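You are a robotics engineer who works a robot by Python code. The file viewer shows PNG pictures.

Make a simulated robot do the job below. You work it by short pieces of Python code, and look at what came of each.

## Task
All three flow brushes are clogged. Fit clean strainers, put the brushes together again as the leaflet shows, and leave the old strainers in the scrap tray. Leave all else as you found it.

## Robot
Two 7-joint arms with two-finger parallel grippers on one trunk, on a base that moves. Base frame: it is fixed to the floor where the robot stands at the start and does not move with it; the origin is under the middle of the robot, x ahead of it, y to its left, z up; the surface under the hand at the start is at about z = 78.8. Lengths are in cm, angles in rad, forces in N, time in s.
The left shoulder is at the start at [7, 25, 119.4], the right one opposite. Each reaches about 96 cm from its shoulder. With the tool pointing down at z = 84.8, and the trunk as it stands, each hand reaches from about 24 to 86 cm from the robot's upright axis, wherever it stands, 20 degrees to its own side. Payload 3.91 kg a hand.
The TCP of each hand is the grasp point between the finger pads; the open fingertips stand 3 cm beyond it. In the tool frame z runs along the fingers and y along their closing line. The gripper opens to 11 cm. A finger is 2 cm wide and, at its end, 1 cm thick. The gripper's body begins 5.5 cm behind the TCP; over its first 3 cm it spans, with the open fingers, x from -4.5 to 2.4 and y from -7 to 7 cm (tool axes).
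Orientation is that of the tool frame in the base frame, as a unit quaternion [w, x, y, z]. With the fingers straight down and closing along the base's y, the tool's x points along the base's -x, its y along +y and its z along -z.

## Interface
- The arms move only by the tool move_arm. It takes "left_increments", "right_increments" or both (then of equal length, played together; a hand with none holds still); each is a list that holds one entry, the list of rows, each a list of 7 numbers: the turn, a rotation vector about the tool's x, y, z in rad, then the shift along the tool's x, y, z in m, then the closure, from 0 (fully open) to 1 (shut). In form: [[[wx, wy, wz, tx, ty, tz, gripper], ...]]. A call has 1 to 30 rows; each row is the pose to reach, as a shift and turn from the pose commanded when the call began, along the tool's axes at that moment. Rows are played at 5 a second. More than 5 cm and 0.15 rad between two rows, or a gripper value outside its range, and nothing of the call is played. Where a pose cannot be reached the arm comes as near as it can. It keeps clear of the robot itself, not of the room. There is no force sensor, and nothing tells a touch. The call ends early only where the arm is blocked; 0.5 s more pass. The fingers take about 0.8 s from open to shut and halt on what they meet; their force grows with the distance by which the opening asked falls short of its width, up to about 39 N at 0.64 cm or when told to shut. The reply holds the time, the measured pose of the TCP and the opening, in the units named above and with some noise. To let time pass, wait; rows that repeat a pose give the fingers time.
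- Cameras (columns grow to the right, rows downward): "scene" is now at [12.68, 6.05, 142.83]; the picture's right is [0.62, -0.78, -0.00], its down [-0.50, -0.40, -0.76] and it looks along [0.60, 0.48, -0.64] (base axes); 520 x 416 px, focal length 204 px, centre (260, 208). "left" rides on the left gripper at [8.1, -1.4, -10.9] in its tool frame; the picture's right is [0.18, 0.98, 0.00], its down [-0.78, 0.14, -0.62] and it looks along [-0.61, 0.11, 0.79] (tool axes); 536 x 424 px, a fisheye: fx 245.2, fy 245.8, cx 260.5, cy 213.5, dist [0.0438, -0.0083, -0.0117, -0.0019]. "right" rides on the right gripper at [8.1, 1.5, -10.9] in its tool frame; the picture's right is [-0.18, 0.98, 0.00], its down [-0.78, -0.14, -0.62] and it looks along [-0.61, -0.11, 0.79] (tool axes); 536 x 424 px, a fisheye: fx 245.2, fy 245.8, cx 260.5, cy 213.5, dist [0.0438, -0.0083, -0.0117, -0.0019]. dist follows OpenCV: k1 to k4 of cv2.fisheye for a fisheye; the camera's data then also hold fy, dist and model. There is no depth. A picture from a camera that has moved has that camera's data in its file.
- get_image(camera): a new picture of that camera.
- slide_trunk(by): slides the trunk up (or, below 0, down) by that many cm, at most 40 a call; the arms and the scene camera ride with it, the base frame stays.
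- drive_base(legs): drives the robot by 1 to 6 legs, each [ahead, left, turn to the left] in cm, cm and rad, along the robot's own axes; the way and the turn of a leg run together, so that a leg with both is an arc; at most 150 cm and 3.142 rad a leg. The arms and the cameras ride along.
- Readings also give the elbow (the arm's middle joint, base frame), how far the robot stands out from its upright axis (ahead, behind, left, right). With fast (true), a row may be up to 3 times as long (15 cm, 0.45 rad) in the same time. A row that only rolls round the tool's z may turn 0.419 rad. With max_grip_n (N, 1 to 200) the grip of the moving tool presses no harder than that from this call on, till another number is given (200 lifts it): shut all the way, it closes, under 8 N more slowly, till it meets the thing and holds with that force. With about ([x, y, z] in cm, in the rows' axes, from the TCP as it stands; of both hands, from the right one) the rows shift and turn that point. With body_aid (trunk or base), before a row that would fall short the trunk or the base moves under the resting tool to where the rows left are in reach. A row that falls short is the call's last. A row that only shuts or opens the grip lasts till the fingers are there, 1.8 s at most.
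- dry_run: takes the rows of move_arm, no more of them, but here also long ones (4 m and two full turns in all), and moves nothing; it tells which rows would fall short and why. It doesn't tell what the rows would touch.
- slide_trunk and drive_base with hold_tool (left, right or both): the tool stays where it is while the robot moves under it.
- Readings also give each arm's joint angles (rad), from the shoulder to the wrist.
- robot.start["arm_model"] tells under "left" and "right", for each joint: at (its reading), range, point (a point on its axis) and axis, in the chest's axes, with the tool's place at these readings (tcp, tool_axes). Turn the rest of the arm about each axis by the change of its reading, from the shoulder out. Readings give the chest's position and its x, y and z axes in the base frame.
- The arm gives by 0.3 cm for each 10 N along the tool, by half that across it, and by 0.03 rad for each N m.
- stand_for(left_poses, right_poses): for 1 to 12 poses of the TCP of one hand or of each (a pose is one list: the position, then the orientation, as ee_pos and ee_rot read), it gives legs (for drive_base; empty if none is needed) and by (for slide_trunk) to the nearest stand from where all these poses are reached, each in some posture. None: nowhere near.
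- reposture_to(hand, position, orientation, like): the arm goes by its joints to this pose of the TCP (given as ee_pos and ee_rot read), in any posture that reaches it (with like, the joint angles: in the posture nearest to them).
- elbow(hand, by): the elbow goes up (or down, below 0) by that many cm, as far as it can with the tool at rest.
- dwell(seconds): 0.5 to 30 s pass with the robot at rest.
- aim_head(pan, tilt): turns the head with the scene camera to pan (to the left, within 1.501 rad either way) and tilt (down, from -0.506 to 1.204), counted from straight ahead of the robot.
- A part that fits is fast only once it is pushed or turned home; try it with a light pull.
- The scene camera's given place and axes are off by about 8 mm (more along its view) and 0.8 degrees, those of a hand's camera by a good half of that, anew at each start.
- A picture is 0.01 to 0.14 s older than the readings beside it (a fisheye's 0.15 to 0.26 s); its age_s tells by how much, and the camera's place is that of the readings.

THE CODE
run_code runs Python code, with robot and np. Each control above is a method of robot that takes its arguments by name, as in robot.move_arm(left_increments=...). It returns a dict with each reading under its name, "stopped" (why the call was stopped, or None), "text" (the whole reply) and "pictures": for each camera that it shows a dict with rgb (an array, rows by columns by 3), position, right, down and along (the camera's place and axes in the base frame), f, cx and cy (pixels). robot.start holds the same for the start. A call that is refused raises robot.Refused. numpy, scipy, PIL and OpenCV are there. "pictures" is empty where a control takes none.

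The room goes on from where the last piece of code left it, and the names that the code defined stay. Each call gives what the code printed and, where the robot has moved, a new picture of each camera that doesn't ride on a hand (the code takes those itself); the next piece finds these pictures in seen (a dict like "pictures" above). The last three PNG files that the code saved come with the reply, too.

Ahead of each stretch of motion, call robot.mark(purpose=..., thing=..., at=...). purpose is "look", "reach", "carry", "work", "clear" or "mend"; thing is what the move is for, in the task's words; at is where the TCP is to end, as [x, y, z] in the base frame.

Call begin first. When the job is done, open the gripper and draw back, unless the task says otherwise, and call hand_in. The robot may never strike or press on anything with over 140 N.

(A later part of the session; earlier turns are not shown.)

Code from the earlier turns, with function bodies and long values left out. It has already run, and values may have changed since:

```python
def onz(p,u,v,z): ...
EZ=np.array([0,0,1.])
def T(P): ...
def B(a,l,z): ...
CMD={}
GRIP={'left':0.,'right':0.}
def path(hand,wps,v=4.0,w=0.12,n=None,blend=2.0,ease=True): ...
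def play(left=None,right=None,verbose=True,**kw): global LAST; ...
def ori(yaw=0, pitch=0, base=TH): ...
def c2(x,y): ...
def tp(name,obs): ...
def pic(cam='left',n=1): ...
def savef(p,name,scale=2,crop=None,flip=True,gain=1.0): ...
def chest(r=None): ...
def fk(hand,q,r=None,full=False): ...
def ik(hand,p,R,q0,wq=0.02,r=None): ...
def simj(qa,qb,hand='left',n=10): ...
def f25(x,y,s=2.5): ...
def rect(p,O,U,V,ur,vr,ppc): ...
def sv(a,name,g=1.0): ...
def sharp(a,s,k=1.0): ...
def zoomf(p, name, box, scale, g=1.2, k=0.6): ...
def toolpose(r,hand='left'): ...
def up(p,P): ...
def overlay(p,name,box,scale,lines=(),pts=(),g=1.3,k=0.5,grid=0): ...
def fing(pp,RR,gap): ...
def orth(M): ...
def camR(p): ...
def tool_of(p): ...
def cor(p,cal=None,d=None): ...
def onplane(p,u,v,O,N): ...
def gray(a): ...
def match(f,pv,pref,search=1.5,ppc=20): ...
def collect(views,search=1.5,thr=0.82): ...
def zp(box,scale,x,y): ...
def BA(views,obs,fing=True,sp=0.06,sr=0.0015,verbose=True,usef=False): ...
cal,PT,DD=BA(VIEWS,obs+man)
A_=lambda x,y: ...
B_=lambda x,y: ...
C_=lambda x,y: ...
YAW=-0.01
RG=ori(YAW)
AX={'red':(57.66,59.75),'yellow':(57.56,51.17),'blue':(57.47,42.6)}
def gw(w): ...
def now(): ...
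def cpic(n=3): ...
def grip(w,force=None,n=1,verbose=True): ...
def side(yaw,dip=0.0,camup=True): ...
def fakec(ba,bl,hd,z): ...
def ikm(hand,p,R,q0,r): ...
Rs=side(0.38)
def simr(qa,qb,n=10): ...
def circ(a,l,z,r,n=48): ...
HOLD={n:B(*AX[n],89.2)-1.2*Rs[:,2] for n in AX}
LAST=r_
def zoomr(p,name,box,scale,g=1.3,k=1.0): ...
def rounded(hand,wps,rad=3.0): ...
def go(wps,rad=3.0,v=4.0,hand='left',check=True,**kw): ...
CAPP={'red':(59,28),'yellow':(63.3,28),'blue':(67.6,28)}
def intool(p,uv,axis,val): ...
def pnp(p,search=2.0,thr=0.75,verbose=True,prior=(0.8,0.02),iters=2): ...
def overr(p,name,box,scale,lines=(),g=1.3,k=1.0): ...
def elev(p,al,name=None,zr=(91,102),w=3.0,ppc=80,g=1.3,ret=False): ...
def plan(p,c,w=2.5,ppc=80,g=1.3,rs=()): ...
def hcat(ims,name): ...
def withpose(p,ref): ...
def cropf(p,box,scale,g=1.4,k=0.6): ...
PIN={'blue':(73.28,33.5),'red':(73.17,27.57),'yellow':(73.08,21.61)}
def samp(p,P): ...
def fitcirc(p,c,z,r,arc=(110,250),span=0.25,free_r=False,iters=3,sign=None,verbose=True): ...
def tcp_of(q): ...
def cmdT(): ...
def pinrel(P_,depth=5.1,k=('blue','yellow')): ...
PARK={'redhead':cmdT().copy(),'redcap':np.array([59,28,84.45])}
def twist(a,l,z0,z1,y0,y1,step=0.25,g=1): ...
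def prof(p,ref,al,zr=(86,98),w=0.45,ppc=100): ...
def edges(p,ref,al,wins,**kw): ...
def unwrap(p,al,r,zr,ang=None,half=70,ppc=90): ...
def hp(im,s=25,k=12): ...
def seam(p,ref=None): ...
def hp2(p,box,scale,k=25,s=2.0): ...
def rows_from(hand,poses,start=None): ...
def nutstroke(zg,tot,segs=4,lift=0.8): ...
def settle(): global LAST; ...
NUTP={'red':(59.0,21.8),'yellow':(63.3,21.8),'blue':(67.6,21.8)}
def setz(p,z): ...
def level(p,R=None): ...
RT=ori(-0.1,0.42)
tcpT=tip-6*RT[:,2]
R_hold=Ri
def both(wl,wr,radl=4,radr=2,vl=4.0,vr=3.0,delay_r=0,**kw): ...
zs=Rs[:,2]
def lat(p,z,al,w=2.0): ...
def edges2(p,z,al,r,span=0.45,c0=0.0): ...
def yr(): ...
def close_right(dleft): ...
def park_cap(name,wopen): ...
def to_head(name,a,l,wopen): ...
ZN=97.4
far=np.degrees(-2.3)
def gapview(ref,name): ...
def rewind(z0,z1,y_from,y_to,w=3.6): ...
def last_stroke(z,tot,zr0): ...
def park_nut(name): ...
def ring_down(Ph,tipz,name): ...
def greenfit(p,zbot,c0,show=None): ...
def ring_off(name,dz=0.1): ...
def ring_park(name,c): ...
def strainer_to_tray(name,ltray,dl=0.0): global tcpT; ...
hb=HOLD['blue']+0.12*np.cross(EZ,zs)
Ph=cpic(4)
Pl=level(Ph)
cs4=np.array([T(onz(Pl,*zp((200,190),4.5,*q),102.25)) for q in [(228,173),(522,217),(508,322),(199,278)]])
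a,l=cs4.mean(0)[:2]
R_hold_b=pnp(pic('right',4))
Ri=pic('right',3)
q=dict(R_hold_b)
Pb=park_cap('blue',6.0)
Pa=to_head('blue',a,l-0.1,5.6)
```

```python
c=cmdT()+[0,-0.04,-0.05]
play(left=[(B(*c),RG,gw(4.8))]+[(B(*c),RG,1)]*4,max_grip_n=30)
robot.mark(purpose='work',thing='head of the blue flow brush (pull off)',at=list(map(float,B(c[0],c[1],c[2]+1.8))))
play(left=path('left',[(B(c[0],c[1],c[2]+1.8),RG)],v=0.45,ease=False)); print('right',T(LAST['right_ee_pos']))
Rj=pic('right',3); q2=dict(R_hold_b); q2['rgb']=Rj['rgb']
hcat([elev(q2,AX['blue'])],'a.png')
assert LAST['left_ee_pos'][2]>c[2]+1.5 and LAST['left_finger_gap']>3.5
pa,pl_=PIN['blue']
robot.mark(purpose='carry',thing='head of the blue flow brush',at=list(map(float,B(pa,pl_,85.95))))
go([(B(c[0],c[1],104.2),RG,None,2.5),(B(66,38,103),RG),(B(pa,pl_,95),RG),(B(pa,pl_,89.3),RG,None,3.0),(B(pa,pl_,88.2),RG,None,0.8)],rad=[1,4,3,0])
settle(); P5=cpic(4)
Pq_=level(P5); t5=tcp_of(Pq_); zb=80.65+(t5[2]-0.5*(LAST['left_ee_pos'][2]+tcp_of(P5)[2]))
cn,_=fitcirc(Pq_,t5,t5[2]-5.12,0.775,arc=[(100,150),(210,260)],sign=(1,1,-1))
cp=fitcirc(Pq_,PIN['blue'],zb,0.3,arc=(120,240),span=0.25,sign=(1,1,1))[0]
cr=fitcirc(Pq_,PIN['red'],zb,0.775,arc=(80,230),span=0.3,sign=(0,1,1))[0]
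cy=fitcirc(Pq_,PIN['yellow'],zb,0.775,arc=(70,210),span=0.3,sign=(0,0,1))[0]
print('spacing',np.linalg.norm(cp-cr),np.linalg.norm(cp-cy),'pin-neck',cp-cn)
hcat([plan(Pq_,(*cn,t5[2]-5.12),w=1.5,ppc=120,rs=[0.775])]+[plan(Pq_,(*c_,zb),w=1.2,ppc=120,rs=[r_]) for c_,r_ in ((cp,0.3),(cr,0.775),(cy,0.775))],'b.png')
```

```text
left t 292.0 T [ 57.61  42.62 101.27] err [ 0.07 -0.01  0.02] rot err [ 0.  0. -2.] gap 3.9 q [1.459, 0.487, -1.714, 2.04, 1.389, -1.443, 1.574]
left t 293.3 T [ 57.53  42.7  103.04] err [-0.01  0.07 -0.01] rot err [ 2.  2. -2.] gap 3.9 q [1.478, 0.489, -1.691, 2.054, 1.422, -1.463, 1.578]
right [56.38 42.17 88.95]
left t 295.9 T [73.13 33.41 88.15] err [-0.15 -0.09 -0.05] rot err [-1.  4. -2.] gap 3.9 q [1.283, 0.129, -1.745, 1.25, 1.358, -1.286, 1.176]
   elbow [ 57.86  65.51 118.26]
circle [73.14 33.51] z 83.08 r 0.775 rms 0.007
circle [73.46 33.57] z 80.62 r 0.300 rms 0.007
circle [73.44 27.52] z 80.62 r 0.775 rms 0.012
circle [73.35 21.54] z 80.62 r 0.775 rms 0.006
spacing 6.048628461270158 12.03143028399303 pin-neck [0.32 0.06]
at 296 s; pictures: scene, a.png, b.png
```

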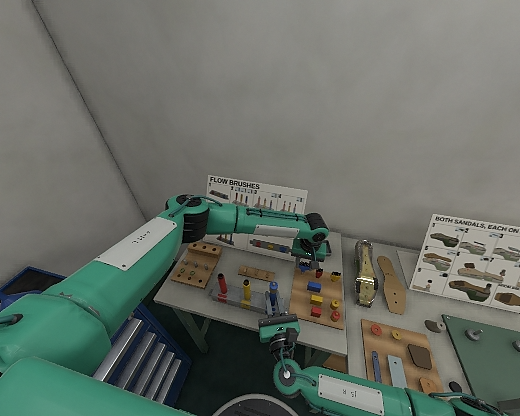

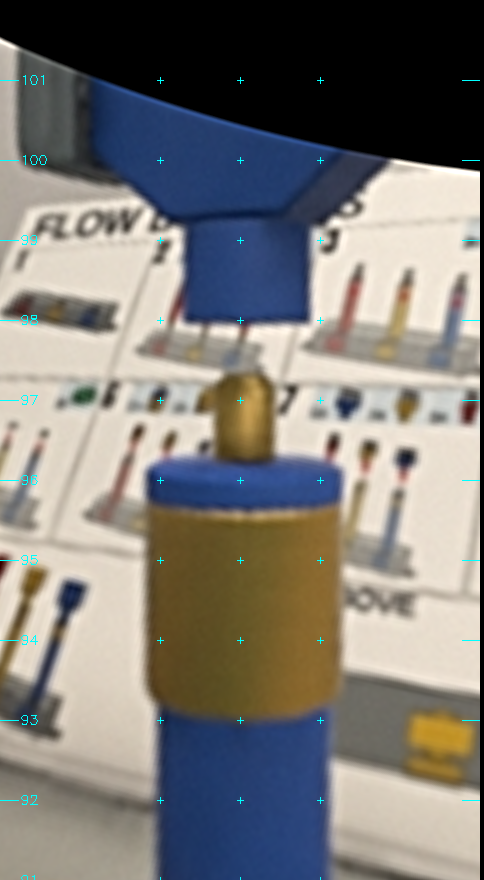

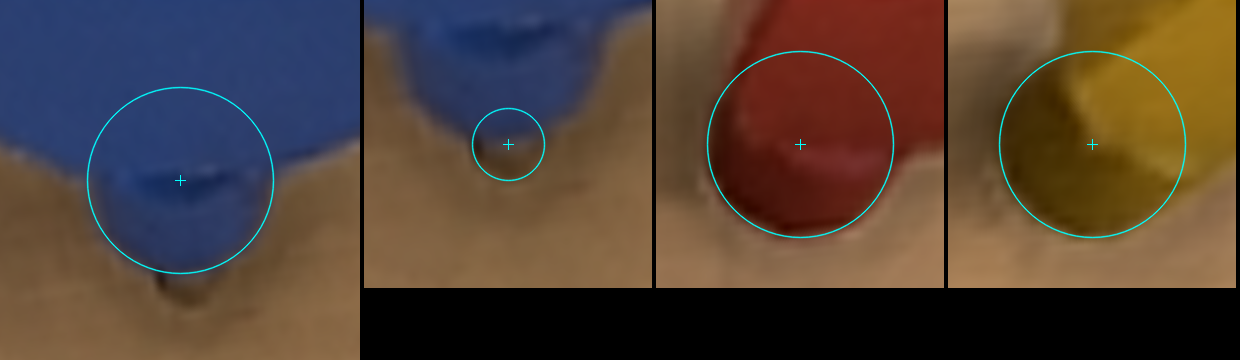

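```python
ref=(cp-cr, cp-cy)
c=cmdT()+[0.24,0.03,0]
go([(B(c[0],c[1],87.6),RG),(B(c[0],c[1],86.95),RG)],v=0.45,rad=0); settle()
P5=cpic(4); Pq_=level(P5); t5=tcp_of(Pq_); zb=80.65+(t5[2]-0.5*(LAST['left_ee_pos'][2]+tcp_of(P5)[2]))
cn,_=fitcirc(Pq_,t5,t5[2]-5.12,0.775,arc=[(100,150),(210,260)],sign=(1,1,-1))
cr2=fitcirc(Pq_,cr,zb,0.775,arc=(80,230),span=0.3,sign=(0,1,1))[0]; cy2=fitcirc(Pq_,cy,zb,0.775,arc=(70,210),span=0.3,sign=(0,0,1))[0]
k=np.linalg.norm(cr-cy)/np.linalg.norm(cr2-cy2); print('scale',k)
d_=cr2+ref[0]-cn; print('pin-neck',d_,cy2+ref[1]-cn)
assert np.abs(d_).max()<0.25
c[:2]+=d_*0.7
go([(B(c[0],c[1],86.8),RG),(B(c[0],c[1],86.05),RG)],v=0.4,rad=0); print('cam',now()[0])
```

```text
left t 297.7 T [73.59 33.22 86.85] err [ 0.07 -0.31 -0.1 ] rot err [-1.  4. -2.] gap 3.9 q [1.264, 0.117, -1.747, 1.213, 1.349, -1.271, 1.157]
   elbow [ 57.73  65.12 117.76]
circle [73.37 33.54] z 81.83 r 0.775 rms 0.009
circle [73.32 27.56] z 80.67 r 0.775 rms 0.008
circle [73.24 21.58] z 80.67 r 0.775 rms 0.006
scale 0.9997123574548602
pin-neck [-0.02  0.07] [-0.01  0.07]
left t 299.3 T [73.5  33.41 86.07] err [-0.   -0.17  0.02] rot err [ 2. -2. -2.] gap 3.9 q [1.25, 0.117, -1.751, 1.208, 1.335, -1.258, 1.157]
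   elbow [ 57.52  64.94 116.94]
cam [73.43 33.49 86.02]
at 299 s; pictures: scene
```

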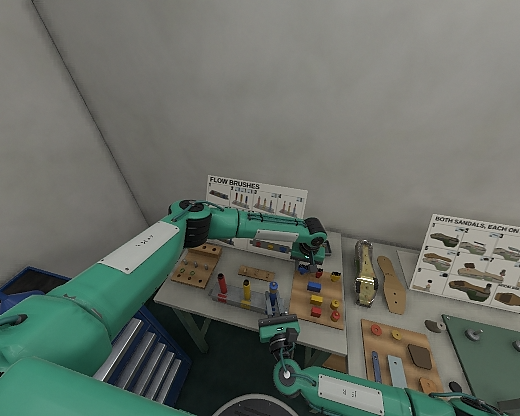

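```python
c=cmdT(); c[2]=85.9
play(left=[(B(*c),RG,1),(B(*c),RG,gw(5.3)),(B(*c),RG,gw(5.3))]); PARK['bluehead']=c.copy()
a,l=57.5,42.72
robot.mark(purpose='reach',thing='nut of the blue flow brush',at=list(map(float,B(a,l,ZN))))
go([(B(c[0],c[1],93),RG,None,2.5),(B(69,36,103),ori(YAW-0.8)),(B(a,l,105),ori(YAW-1.9),gw(3.8)),(B(a,l,100.8),ori(YAW-2.3),None,2.5)],rad=[1,3,1.5])
settle(); P6=cpic(4); Pq_=level(P6); t5=tcp_of(Pq_); print(T(LAST['left_ee_pos']))
Pq_=setz(Pq_,LAST['left_ee_pos'][2]*0.5+t5[2]*0.5)
cn,rn=fitcirc(Pq_,(a,l),96.1,1.25,arc=[(far-100,far+100)],free_r=True,span=0.4); print('nut - tcp',cn-t5[:2])
hcat([cropf(P6,(230,200,330,320),6),plan(Pq_,(*cn,96.1),w=2,rs=[rn])],'a.png')
```

```text
left t 300.2 T [73.36 33.5  85.84] err [-0.14 -0.08 -0.06] rot err [ 2. -2. -4.] gap 5.32 q [1.246, 0.117, -1.752, 1.206, 1.333, -1.255, 1.159]
left t 305.9 T [ 57.62  42.67 100.64] err [ 0.12 -0.05 -0.16] rot err [ 1.  3. -1.] gap 3.84 q [1.504, 0.475, -1.784, 2.039, 1.403, -1.384, -0.714]
   elbow [ 56.04  78.89 127.06]
[ 57.64  42.66 100.66]
circle [57.55 42.79] z 96.10 r 1.260 rms 0.013
nut - tcp [0.05 0.07]
at 306 s; pictures: scene, a.png
```

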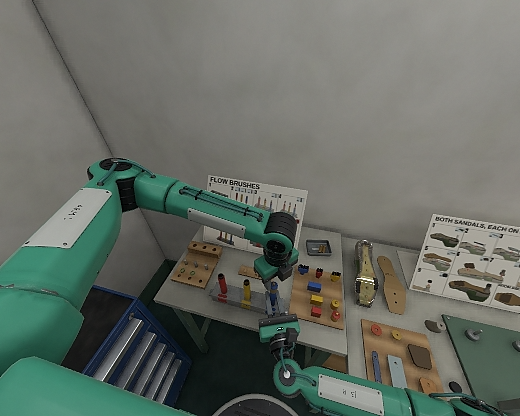

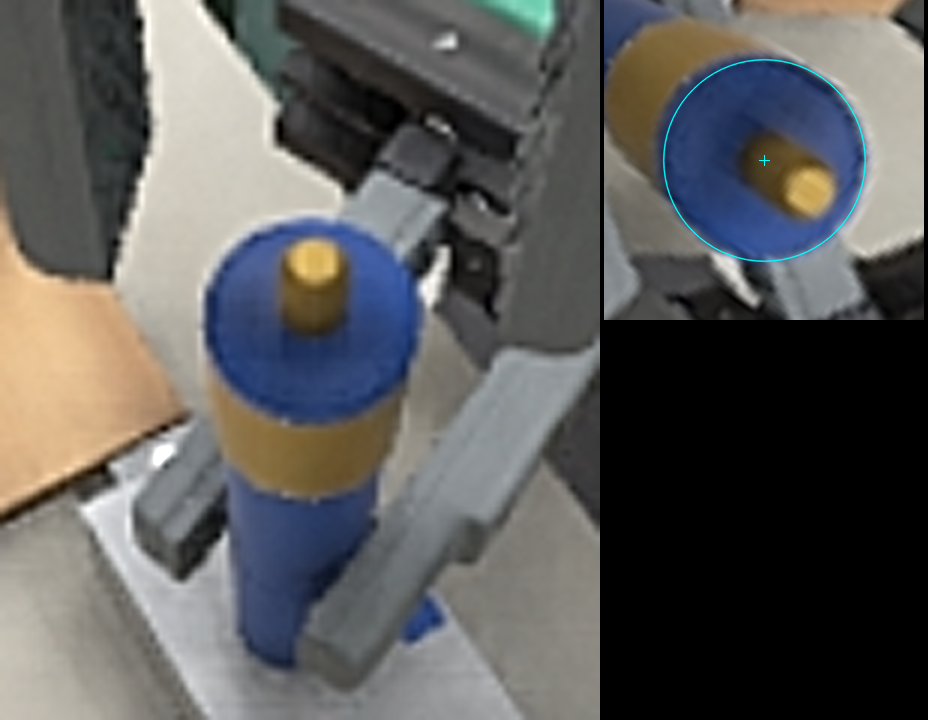

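```python
a,l=57.52,42.77; Y1=1.2; Y0=Y1-5.6
z=ZN-0.1
go([(B(a,l,z),ori(YAW-2.3),gw(3.6))],v=2.0); grip(0,200)
robot.mark(purpose='work',thing='nut of the blue flow brush (unscrew)',at=list(map(float,B(a,l,ZN+0.3))))
play(left=twist(a,l,z,z,-2.3,-2.0,0.15)+twist(a,l,z,z,-2.0,Y1,0.38)); tot=Y1+2.3
for k in range(2):
    rewind(z,z+0.1,Y1,Y0); z+=0.1
    r_=play(left=twist(a,l,z,z,Y0,Y1,0.38)); tot+=Y1-Y0; print('total',tot,'right',T(LAST['right_ee_pos'])); assert not r_['stopped']
zr0=LAST['right_ee_pos'][2]
rewind(z,z+0.1,Y1,Y0); z+=0.1
y1=Y0+19.4-tot
play(left=[(B(a,l,z+0.8),ori(YAW+Y0),1)]+twist(a,l,z+0.8,z+0.8,Y0,y1,0.38)); print(y1,'right',T(LAST['right_ee_pos']),zr0,T(LAST['left_elbow']))
hcat([gapview(R_hold_b,'blue')],'a.png')
```

```text
left t 307.6 T [57.45 42.7  97.24] err [-0.07 -0.07 -0.06] rot err [ 3.  2. -1.] gap 3.64 q [1.459, 0.466, -1.833, 2.012, 1.339, -1.339, -0.714]
   elbow [ 56.    78.64 125.55]
left t 308.1 T [57.48 42.66 97.27] err [-0.04 -0.11 -0.03] rot err [ 2.  1. -1.] gap 2.37 q [1.459, 0.466, -1.831, 2.011, 1.339, -1.337, -0.716]
left t 310.8 T [57.57 42.71 97.37] err [ 0.05 -0.06  0.07] rot err [ 6. -3. -7.] gap 2.37 q [1.183, 0.496, -1.524, 2.016, 1.194, -1.588, 2.716]
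left t 318.8 T [57.48 42.71 97.46] err [-0.04 -0.06  0.06] rot err [ 4. -4. -1.] gap 2.41 q [1.192, 0.492, -1.524, 2.018, 1.204, -1.595, 2.714]
total 9.1 right [56.34 42.21 88.94]
left t 326.6 T [57.53 42.53 97.81] err [ 0.01 -0.24  0.31] rot err [ 4. -2. -4.] gap 2.35 q [1.204, 0.492, -1.534, 2.016, 1.215, -1.585, 2.716]
total 14.7 right [56.36 42.17 88.95]
left t 334.3 T [57.56 42.71 98.48] err [ 0.04 -0.06  0.08] rot err [ 0.  0. -3.] gap 2.35 q [1.323, 0.494, -1.644, 2.021, 1.288, -1.496, 1.848]
0.3000000000000007 right [56.38 42.13 89.01] 88.95 [ 54.64  79.4  120.96]
at 334 s; pictures: scene, a.png
```

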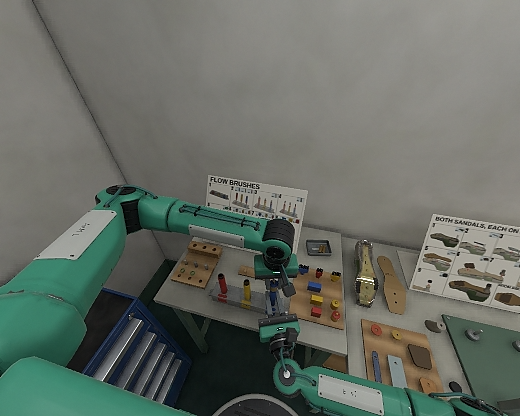

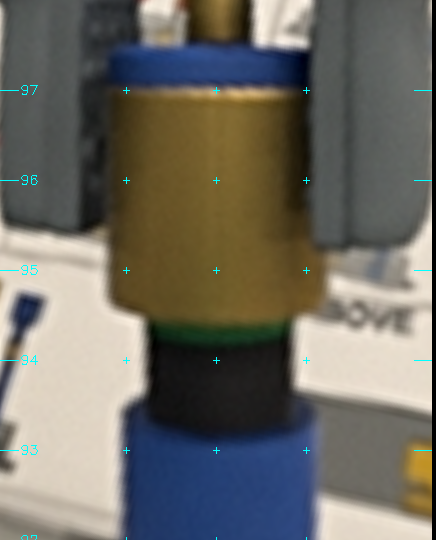

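```python
def park_nut(name,zset=84.4):
    pa,pl_=NUTP[name]
    robot.mark(purpose='carry',thing='nut of the %s flow brush'%name,at=list(map(float,B(pa,pl_,zset))))
    go([(B(a,l,100.3),None,None,1.0),(B(a,l,102),ori(YAW+0.2),None,2.0),(B(64,31,101),RG),(B(pa,pl_+0.5,93),RG),(B(pa,pl_,86),RG),(B(pa,pl_,zset),RG,None,1.0)],rad=[0,1.0,4,3,0])
    grip(3.7); PARK[name+'nut']=cmdT().copy(); settle(); Pb=cpic()
    robot.mark(purpose='reach',thing='seal ring of the %s flow brush'%name,at=list(map(float,B(a,l,97.5))))
    go([(B(pa,pl_,90),RG,None,2.5),(B(pa-0.5,pl_+2,96),RG),(B(62,35,102),RG),(B(a,l,102.5),RG,gw(2.8)),(B(a,l,99.6),RG,None,1.5)],rad=[0,3,4,1.5])
    settle(); return Pb
Pb=park_nut('blue'); Ri=pnp(pic('right',6)); Ph=cpic(4)
Pq_=setz(level(Ph),0.5*(LAST['left_ee_pos'][2]+tcp_of(Ph)[2])); t5=tcp_of(Pq_); cr=greenfit(Pq_,94.44,t5); print(t5,'ring - tcp',cr-t5[:2])
hcat([elev(Ri,AX['blue'],zr=(92,101),ppc=100,w=2.6,g=1.6),cropf(Ph,(240,200,320,320),7.5)],'a.png'); hcat([cropf(Pb,(130,170,380,400),3.5)],'b.png')
```

```text
left t 337.5 T [67.75 21.71 84.64] err [ 0.15 -0.09  0.24] rot err [-1.  6. -4.] gap 2.35 q [1.168, -0.127, -1.728, 1.077, 1.257, -1.3, 1.283]
   elbow [ 55.48  55.09 114.13]
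left t 338.7 T [67.59 21.74 84.32] err [-0.01 -0.06 -0.08] rot err [-3.  6. -4.] gap 3.73 q [1.166, -0.126, -1.73, 1.079, 1.255, -1.299, 1.285]
left t 342.1 T [57.63 42.78 99.79] err [0.11 0.01 0.19] rot err [-3.  6. -4.] gap 2.83 q [1.363, 0.494, -1.646, 2.033, 1.33, -1.501, 1.557]
   elbow [ 55.29  79.52 122.27]
pnp 16 rms 0.32 [-0.21 -0.54  0.49] [ 6.01 12.45 -5.92]
circle [57.44 42.69] z 94.44 r 0.820 rms 0.006
[57.52 42.77 99.8 ] ring - tcp [-0.08 -0.08]
at 343 s; pictures: scene, a.png, b.png
```

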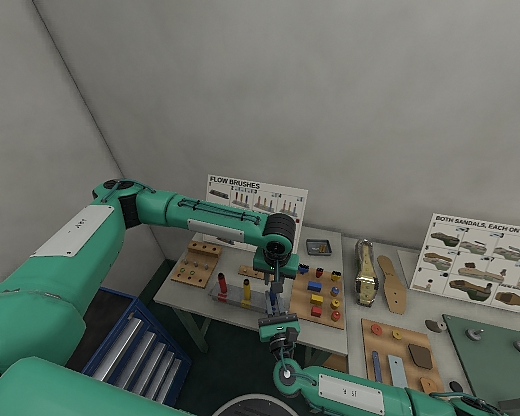

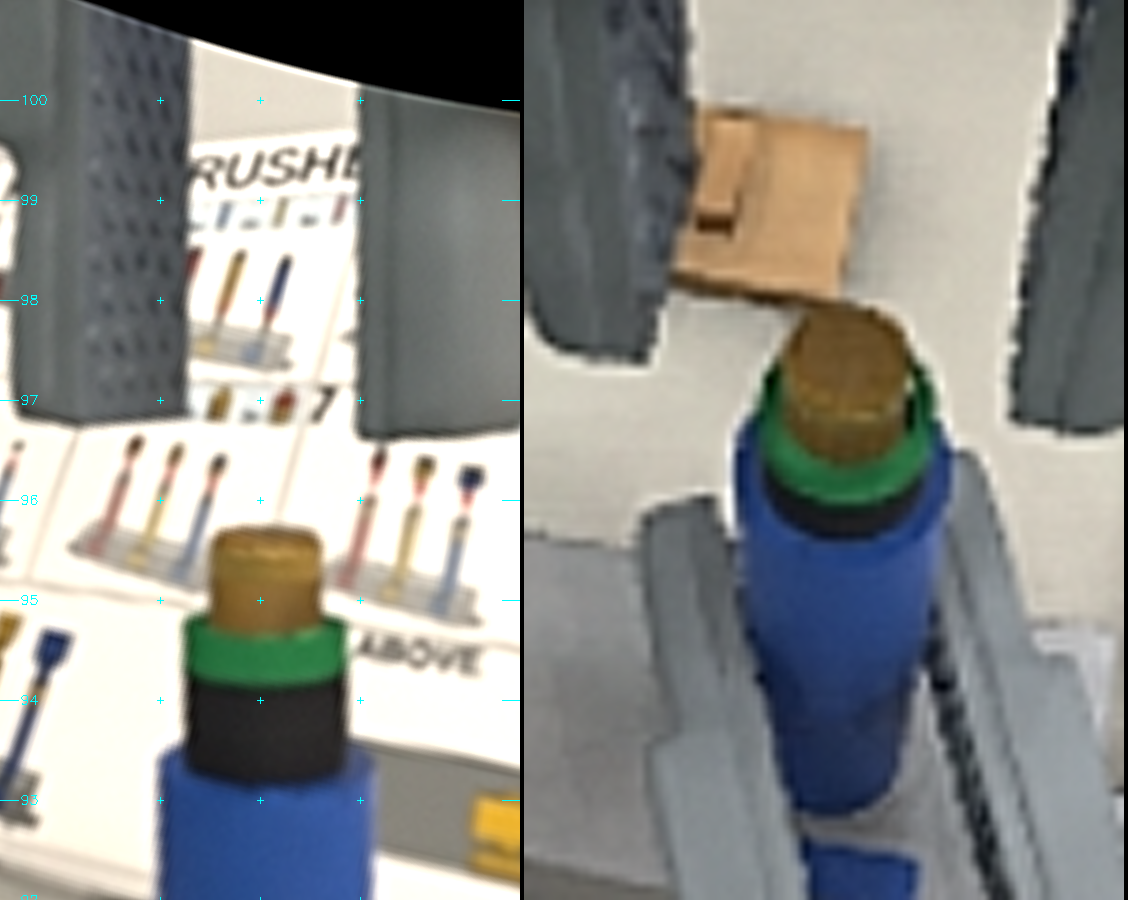

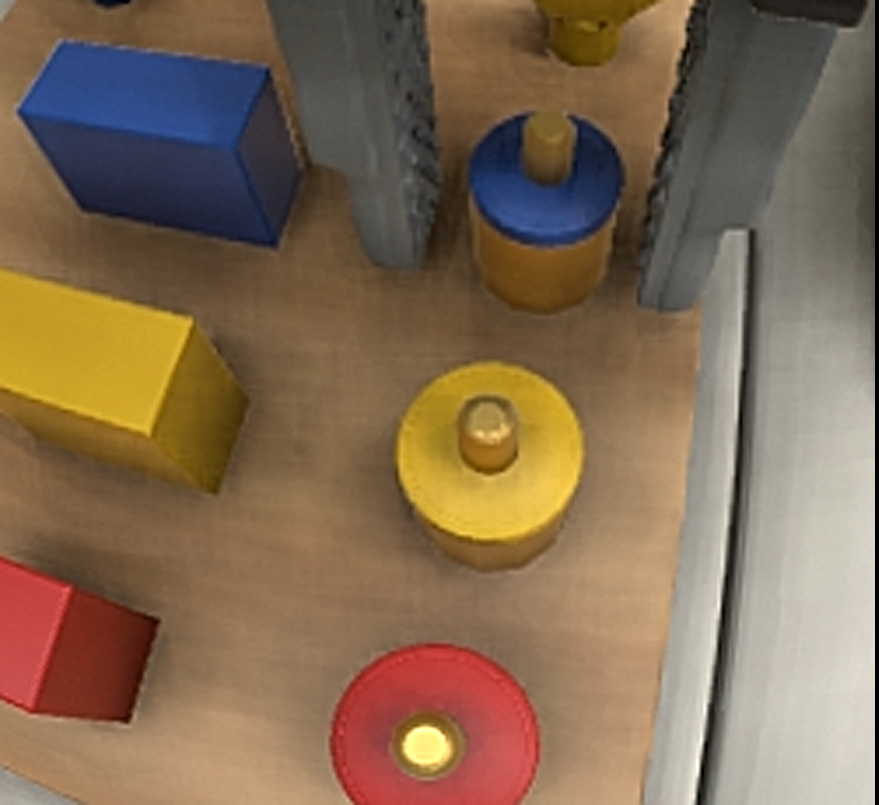

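```python
c=cmdT()+[-0.04,-0.06,-2.3]
go([(B(*c),RG,gw(2.4))],v=1.0); settle(); Ri=pic('right',4); q=dict(R_hold_b); q['rgb']=Ri['rgb']; Ph=cpic(3)
hcat([elev(q,AX['blue'],zr=(92,98),ppc=130,w=2.6,g=1.6),cropf(Ph,(240,200,320,300),8)],'a.png')
```

```text
left t 344.3 T [57.45 42.74 97.28] err [-0.03  0.03 -0.02] rot err [-3.  8. -4.] gap 2.42 q [1.325, 0.489, -1.67, 2.012, 1.283, -1.475, 1.552]
   elbow [ 54.86  79.31 120.85]
at 345 s; pictures: scene, a.png
```

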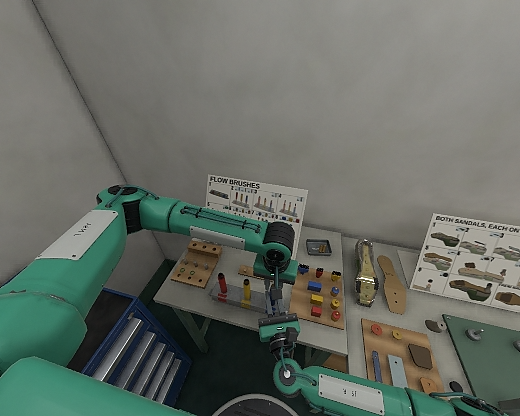

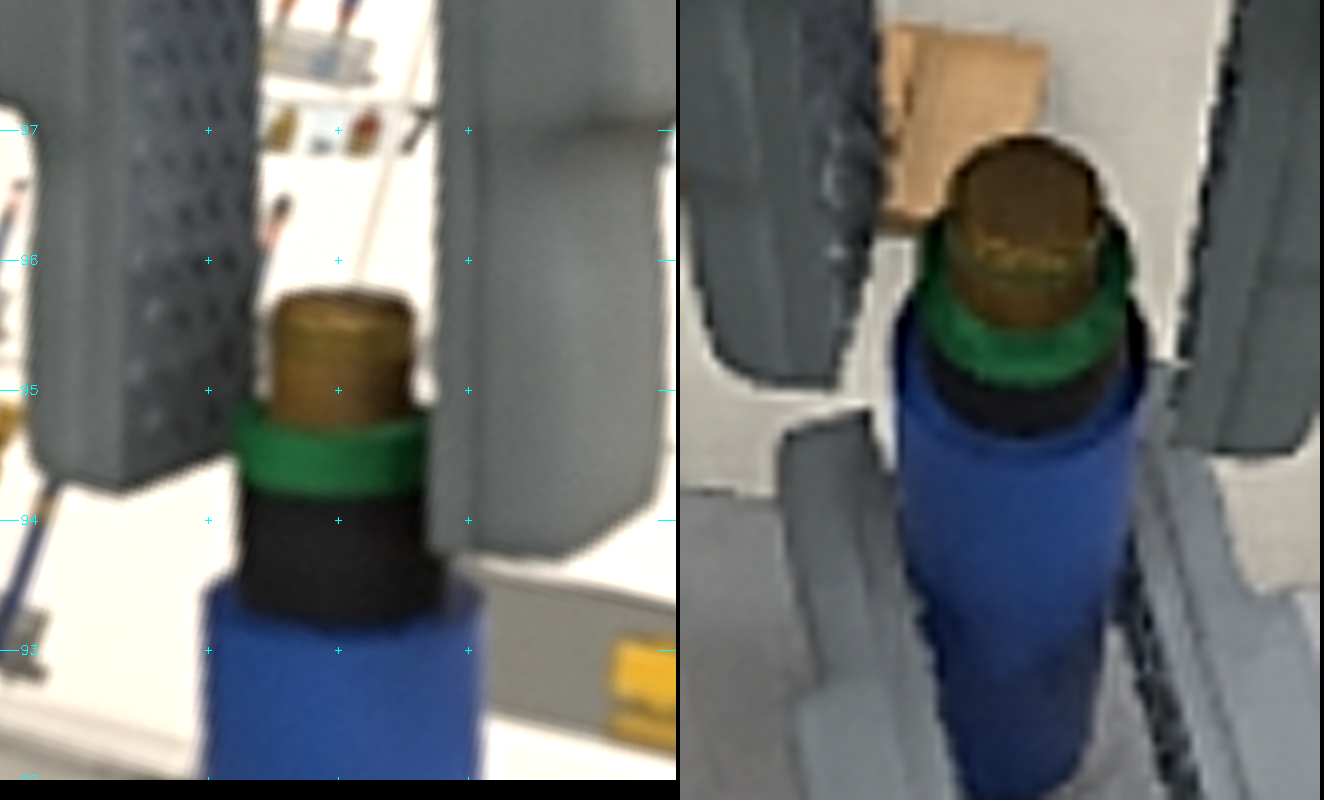

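```python
c,Ri,Ph=ring_off('blue',0.25); q=dict(R_hold_b); q['rgb']=Ri['rgb']
hcat([elev(q,AX['blue'],zr=(92,99),ppc=110,w=2.4,g=1.6),cropf(Ph,(240,200,320,300),7)],'a.png')
```

```text
left t 346.5 T [57.48 42.54 97.56] err [-0.   -0.17  0.01] rot err [-2.  2. -6.] gap 1.62 q [1.328, 0.489, -1.669, 2.018, 1.283, -1.48, 1.557]
left t 347.9 T [57.44 42.69 99.6 ] err [-0.04 -0.02  0.05] rot err [-2.  2. -4.] gap 1.62 q [1.356, 0.49, -1.653, 2.032, 1.318, -1.496, 1.562]
   elbow [ 55.08  79.47 122.33]
at 348 s; pictures: scene, a.png
```

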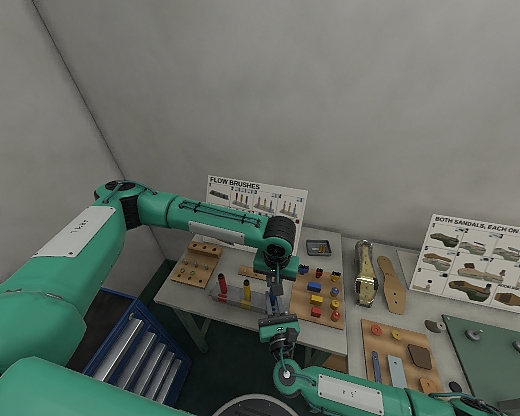

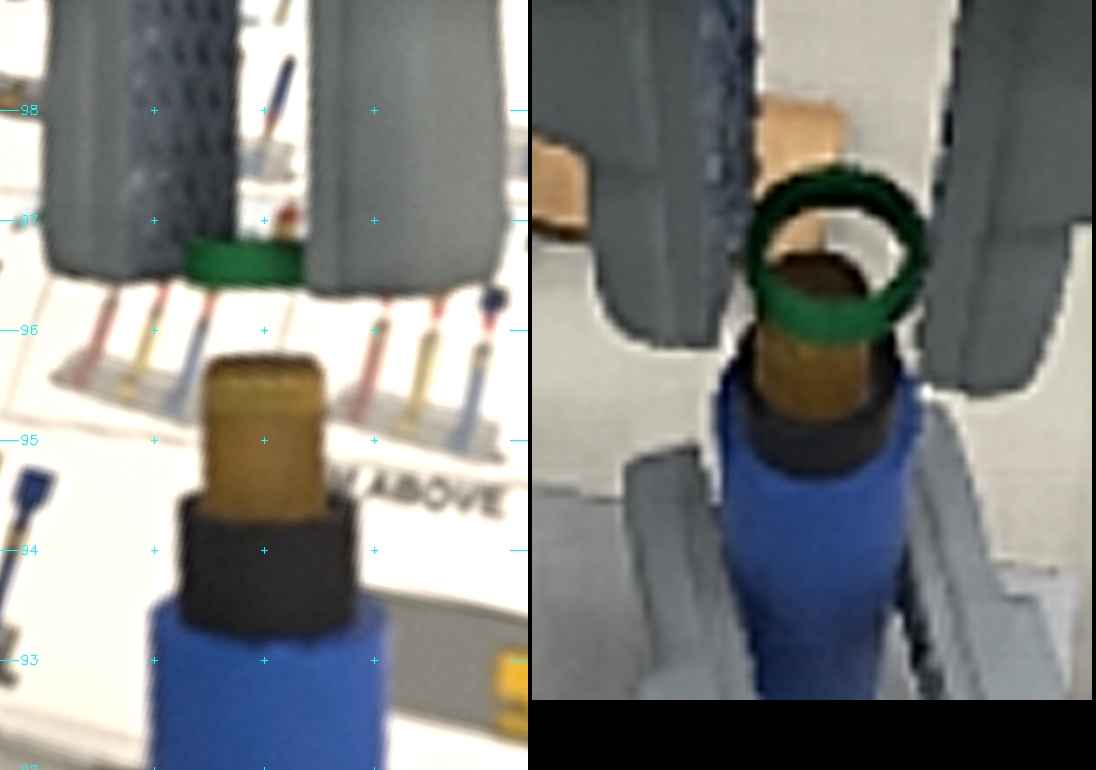

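```python
c[1]-=0.05
Pb=ring_park('blue',c); Ri=pic('right',3); q=dict(R_hold_b); q['rgb']=Ri['rgb']; Ph=cpic()
hcat([elev(q,AX['blue'],zr=(92,99),ppc=100,w=2.4,g=1.6),cropf(Ph,(240,200,320,300),7)],'a.png'); hcat([cropf(Pb,(110,160,370,320),4.5)],'b.png')
```

```text
left t 351.1 T [62.63 70.88 84.57] err [-0.17 -0.02  0.27] rot err [-2.  2. -6.] gap 1.62 q [1.152, 1.016, -1.745, 1.801, 1.199, -1.121, 0.895]
   elbow [ 40.72  95.24 120.37]
left t 351.7 T [62.75 71.03 84.42] err [-0.05  0.13  0.12] rot err [-6.  1. -6.] gap 2.58 q [1.152, 1.016, -1.745, 1.801, 1.197, -1.121, 0.897]
left t 355.6 T [57.43 42.73 97.65] err [-0.05 -0.13 -0.05] rot err [1. 4. 0.] gap 2.32 q [1.33, 0.492, -1.67, 2.019, 1.286, -1.473, 1.55]
   elbow [ 55.02  79.37 121.29]
at 356 s; pictures: scene, a.png, b.png
```

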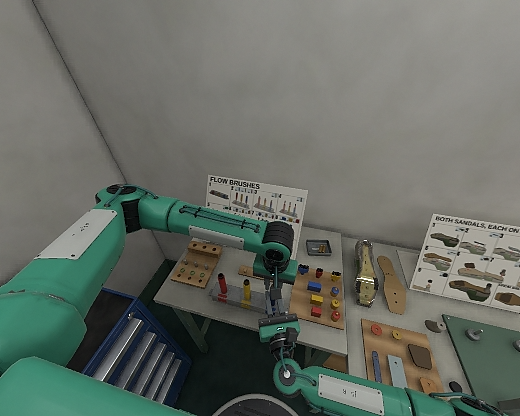

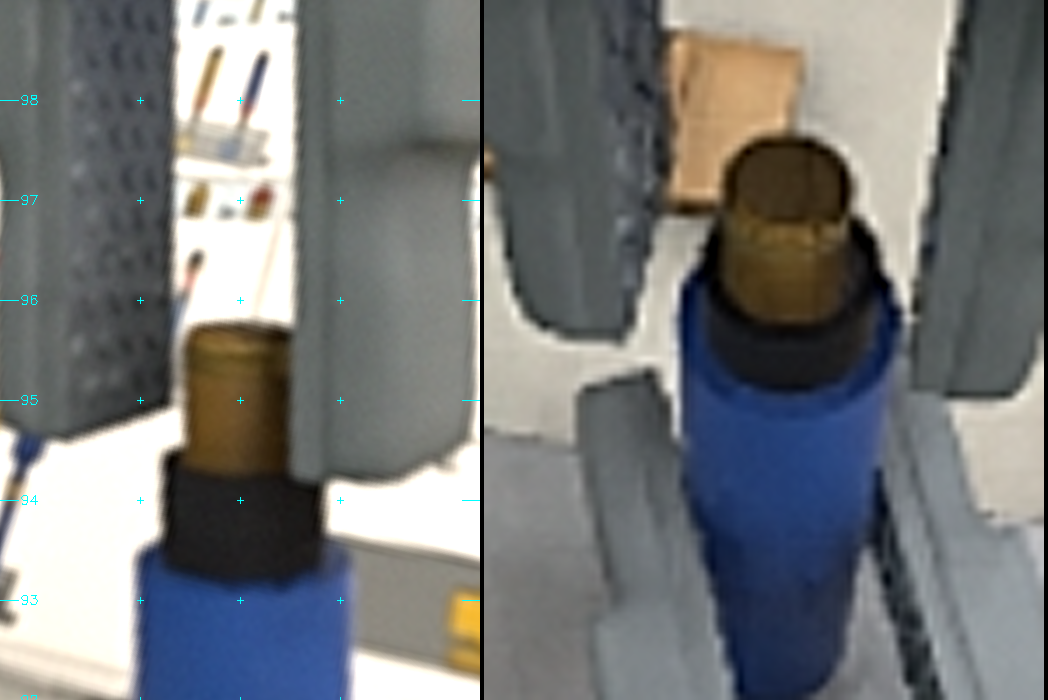

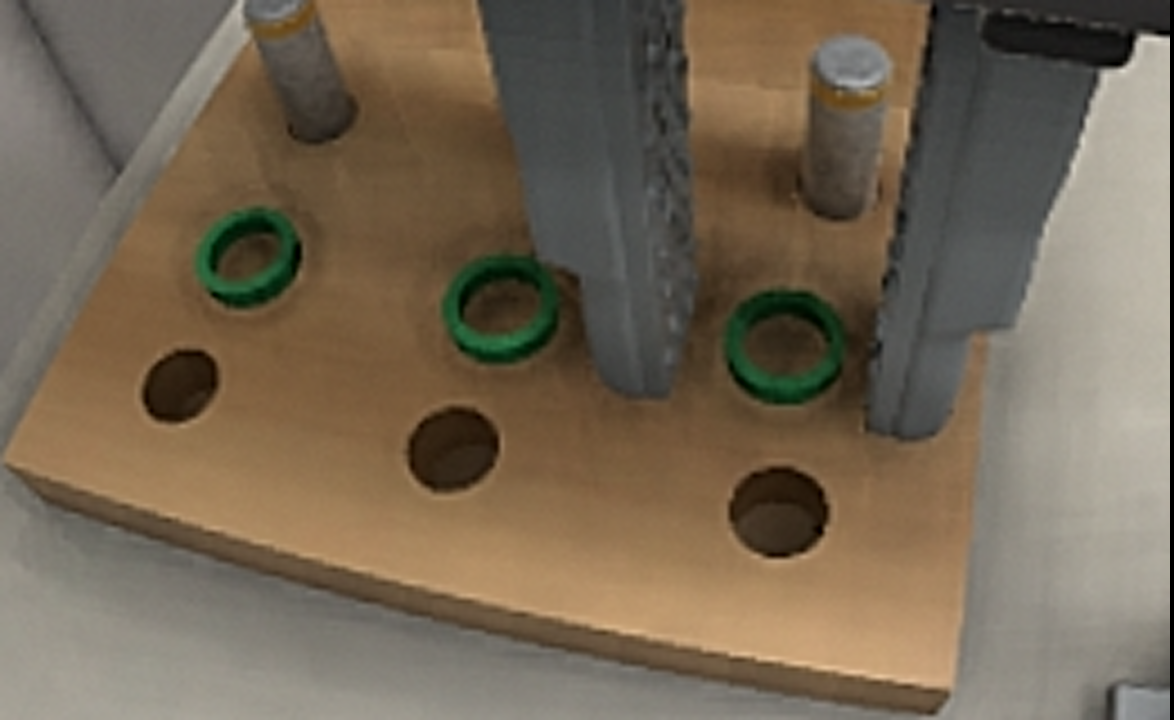

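```python
RT=ori(0.0,0.42)
Ri,Ph,P9=strainer_to_tray('blue',27.8,-0.03); q=dict(R_hold_b); q['rgb']=Ri['rgb']
hcat([elev(q,AX['blue'],zr=(92,101),ppc=80,w=2.4,g=1.6),cropf(P9,(180,200,360,340),5)],'a.png')
```

```text
left t 357.9 T [57.41 42.74 97.68] err [-0.07 -0.09 -0.02] rot err [2. 0. 0.] gap 1.03 q [1.33, 0.492, -1.67, 2.023, 1.283, -1.473, 1.552]
left t 359.8 T [ 57.39  42.72 101.97] err [-0.09 -0.11 -0.03] rot err [2. 2. 0.] gap 1.03 q [1.398, 0.499, -1.627, 2.056, 1.37, -1.518, 1.566]
   elbow [ 55.27  79.75 123.63]
left t 363.3 T [86.46 27.7  86.28] err [-0.1 -0.1 -0.1] rot err [-0.  3. -1.] gap 1.03 q [1.22, -0.133, -1.73, 0.75, 1.005, -1.026, 1.119]
   elbow [ 56.39  54.98 116.17]
left t 363.9 T [86.39 27.83 86.35] err [-0.17  0.03 -0.03] rot err [-0.  3. -1.] gap 2.25 q [1.22, -0.133, -1.73, 0.75, 1.007, -1.028, 1.117]
at 365 s; pictures: scene, a.png
```

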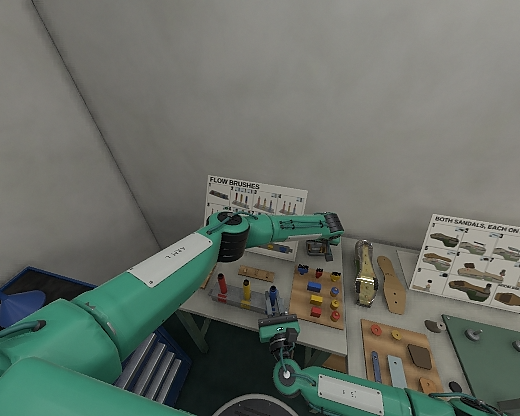

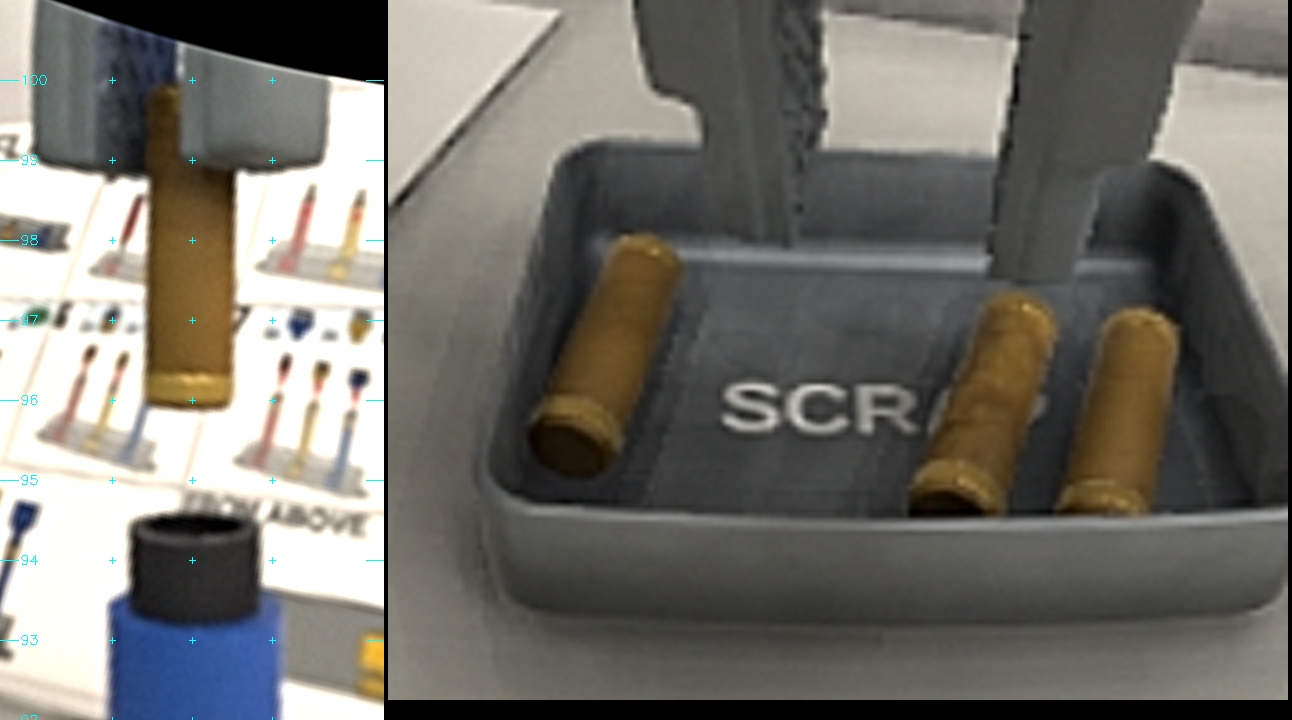

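```python
STR={'blue':(65.8,70.62),'yellow':(65.9,75.15),'red':(65.95,79.65)}
pa,pl_=STR['blue']
robot.mark(purpose='reach',thing='clean strainer',at=list(map(float,B(pa,pl_,86.3))))
go([(tcpT+B(-2,0,8),RT),(B(73,32,100),ori(-0.01,0.25)),(B(66.5,62,99),RG),(B(pa,pl_,94),RG,gw(2.6)),(B(pa,pl_,89.5),RG,None,3.0),(B(pa,pl_,88.3),RG,None,1.0)],rad=[4,4,4,2,0])
settle(); Ph=cpic(4)
def plate_pose(p,holes=None,zp_=81.44):
    """left picture near the left board, posed on the three front holes (4.5 cm apart)"""
    q=level(p); H=np.array([T(PT[k])[:2] for k in ('f1','f2','f3')]); H=H.mean(0)+(H-H.mean(0))*9.0/np.linalg.norm(H[0]-H[2])
    for it in range(2):
        hs=np.array([fitcirc(q,h_,zp_,0.64,arc=(0,355),sign=(1,1,1),span=0.5 if it==0 else 0.15,verbose=False)[0] for h_ in H])
        k=9.0/np.linalg.norm(hs[0]-hs[2]); cam=T(q['position']); d=(hs.mean(0)-cam[:2])*k
        q=dict(q); q['position']=B(*(H.mean(0)-d),zp_+(cam[2]-zp_)*k)
    return q
Pq_=plate_pose(Ph); t5=tcp_of(Pq_); print('tcp',t5,'reading',T(LAST['left_ee_pos']),'cmd',cmdT())
ct,rt=fitcirc(Pq_,t5,84.38,0.55,arc=(-90,90),span=0.4,sign=(1,0,-1.5)); cb,_=fitcirc(Pq_,t5,81.44,0.53,arc=(130,230),span=0.4,sign=(1,0,-1))
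print('top - tcp',ct-t5[:2],'foot - tcp',cb-t5[:2])
hcat([cropf(Ph,(230,190,330,330),6),plan(Pq_,(*ct,84.38),w=1.2,ppc=140,rs=[0.55]),plan(Pq_,(*cb,81.44),w=1.2,ppc=140,rs=[0.53])],'a.png')
```

```text
left t 369.5 T [65.59 70.65 88.43] err [-0.21  0.03  0.13] rot err [-1.  4. -4.] gap 2.53 q [1.253, 1.0, -1.749, 1.785, 1.29, -1.183, 0.859]
   elbow [ 42.01  95.24 122.05]
tcp [65.4  70.64 88.31] reading [65.59 70.65 88.43] cmd [65.8  70.62 88.3 ]
circle [65.52 70.58] z 84.38 r 0.550 rms 0.015
circle [65.57 70.62] z 81.44 r 0.530 rms 0.008
top - tcp [ 0.12 -0.06] foot - tcp [ 0.17 -0.02]
at 370 s; pictures: scene, a.png
```

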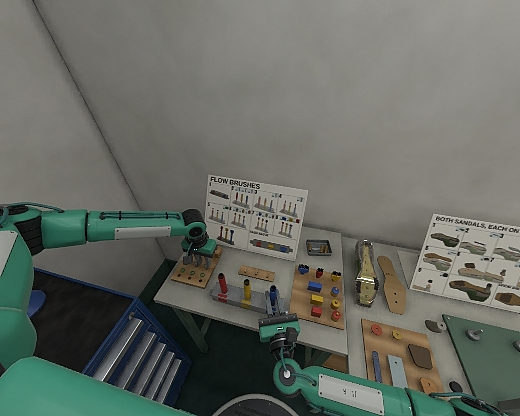

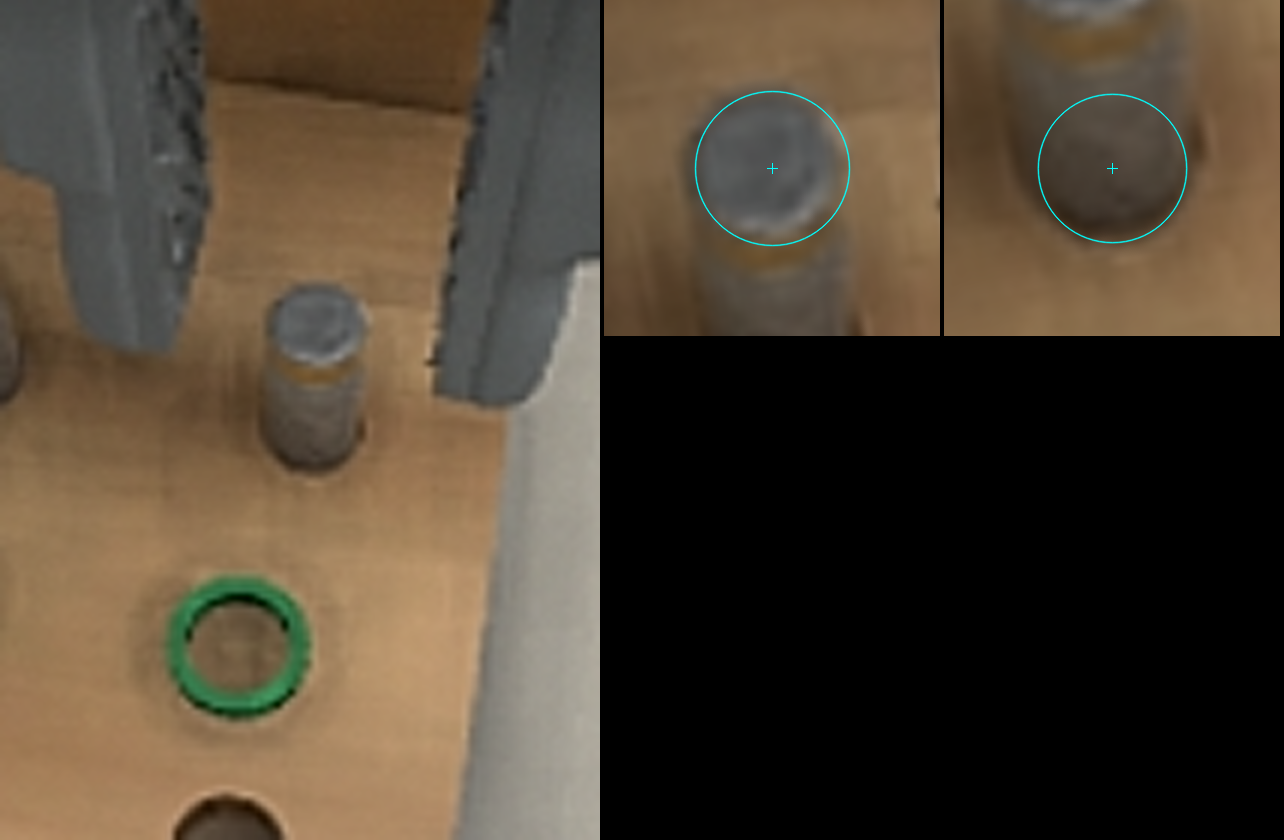

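```python
BAR={'blue':(57.5,42.78),'yellow':(57.68,51.35),'red':(57.7,60.0)}
def fetch_strainer(name,d):
    c=cmdT()+d
    go([(B(*c),RG,gw(2.0))],v=1.0); play(left=[(B(*c),RG,1)]*4,max_grip_n=15); assert 0.9<LAST['left_finger_gap']<1.15
    a,l=BAR[name]
    robot.mark(purpose='carry',thing='clean strainer for the %s flow brush'%name,at=list(map(float,B(a,l,97.75))))
    go([(B(c[0],c[1],88.3),RG,None,0.8),(B(c[0],c[1],96),RG),(B(63,66,103),RG),(B(a+1,l+2,103.3),RG),(B(a,l,102.6),RG,None,2.0),(B(a,l,101.3),RG,None,0.7)],rad=[0,3,3,1,0.3])
    settle()
fetch_strainer('blue',np.array([0.1,0,-1.93]))
Ri=pnp(pic('right',8)); Ph=cpic(6)
hcat([elev(Ri,AX['blue'],zr=(92,101),ppc=100,w=2.4,g=1.5),cropf(Ph,(245,210,315,310),9)],'a.png')
```

```text
left t 371.4 T [65.75 70.71 86.6 ] err [-0.15  0.09  0.23] rot err [-2. -2. -4.] gap 2.05 q [1.222, 0.983, -1.752, 1.751, 1.269, -1.148, 0.853]
   elbow [ 42.14  94.69 121.42]
left t 373.0 T [65.79 70.69 86.61] err [-0.11  0.07  0.24] rot err [ 2.  2. -6.] gap 1.01 q [1.222, 0.983, -1.751, 1.747, 1.274, -1.15, 0.848]
left t 377.1 T [ 57.37  42.79 101.4 ] err [-0.13  0.01  0.1 ] rot err [-0.  2. -6.] gap 1.01 q [1.403, 0.496, -1.66, 2.047, 1.36, -1.489, 1.567]
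   elbow [ 54.97  79.47 124.2 ]
pnp 18 rms 0.40 [-0.32 -0.45  0.51] [ 5.69 12.54 -8.94]
at 378 s; pictures: scene, a.png
```

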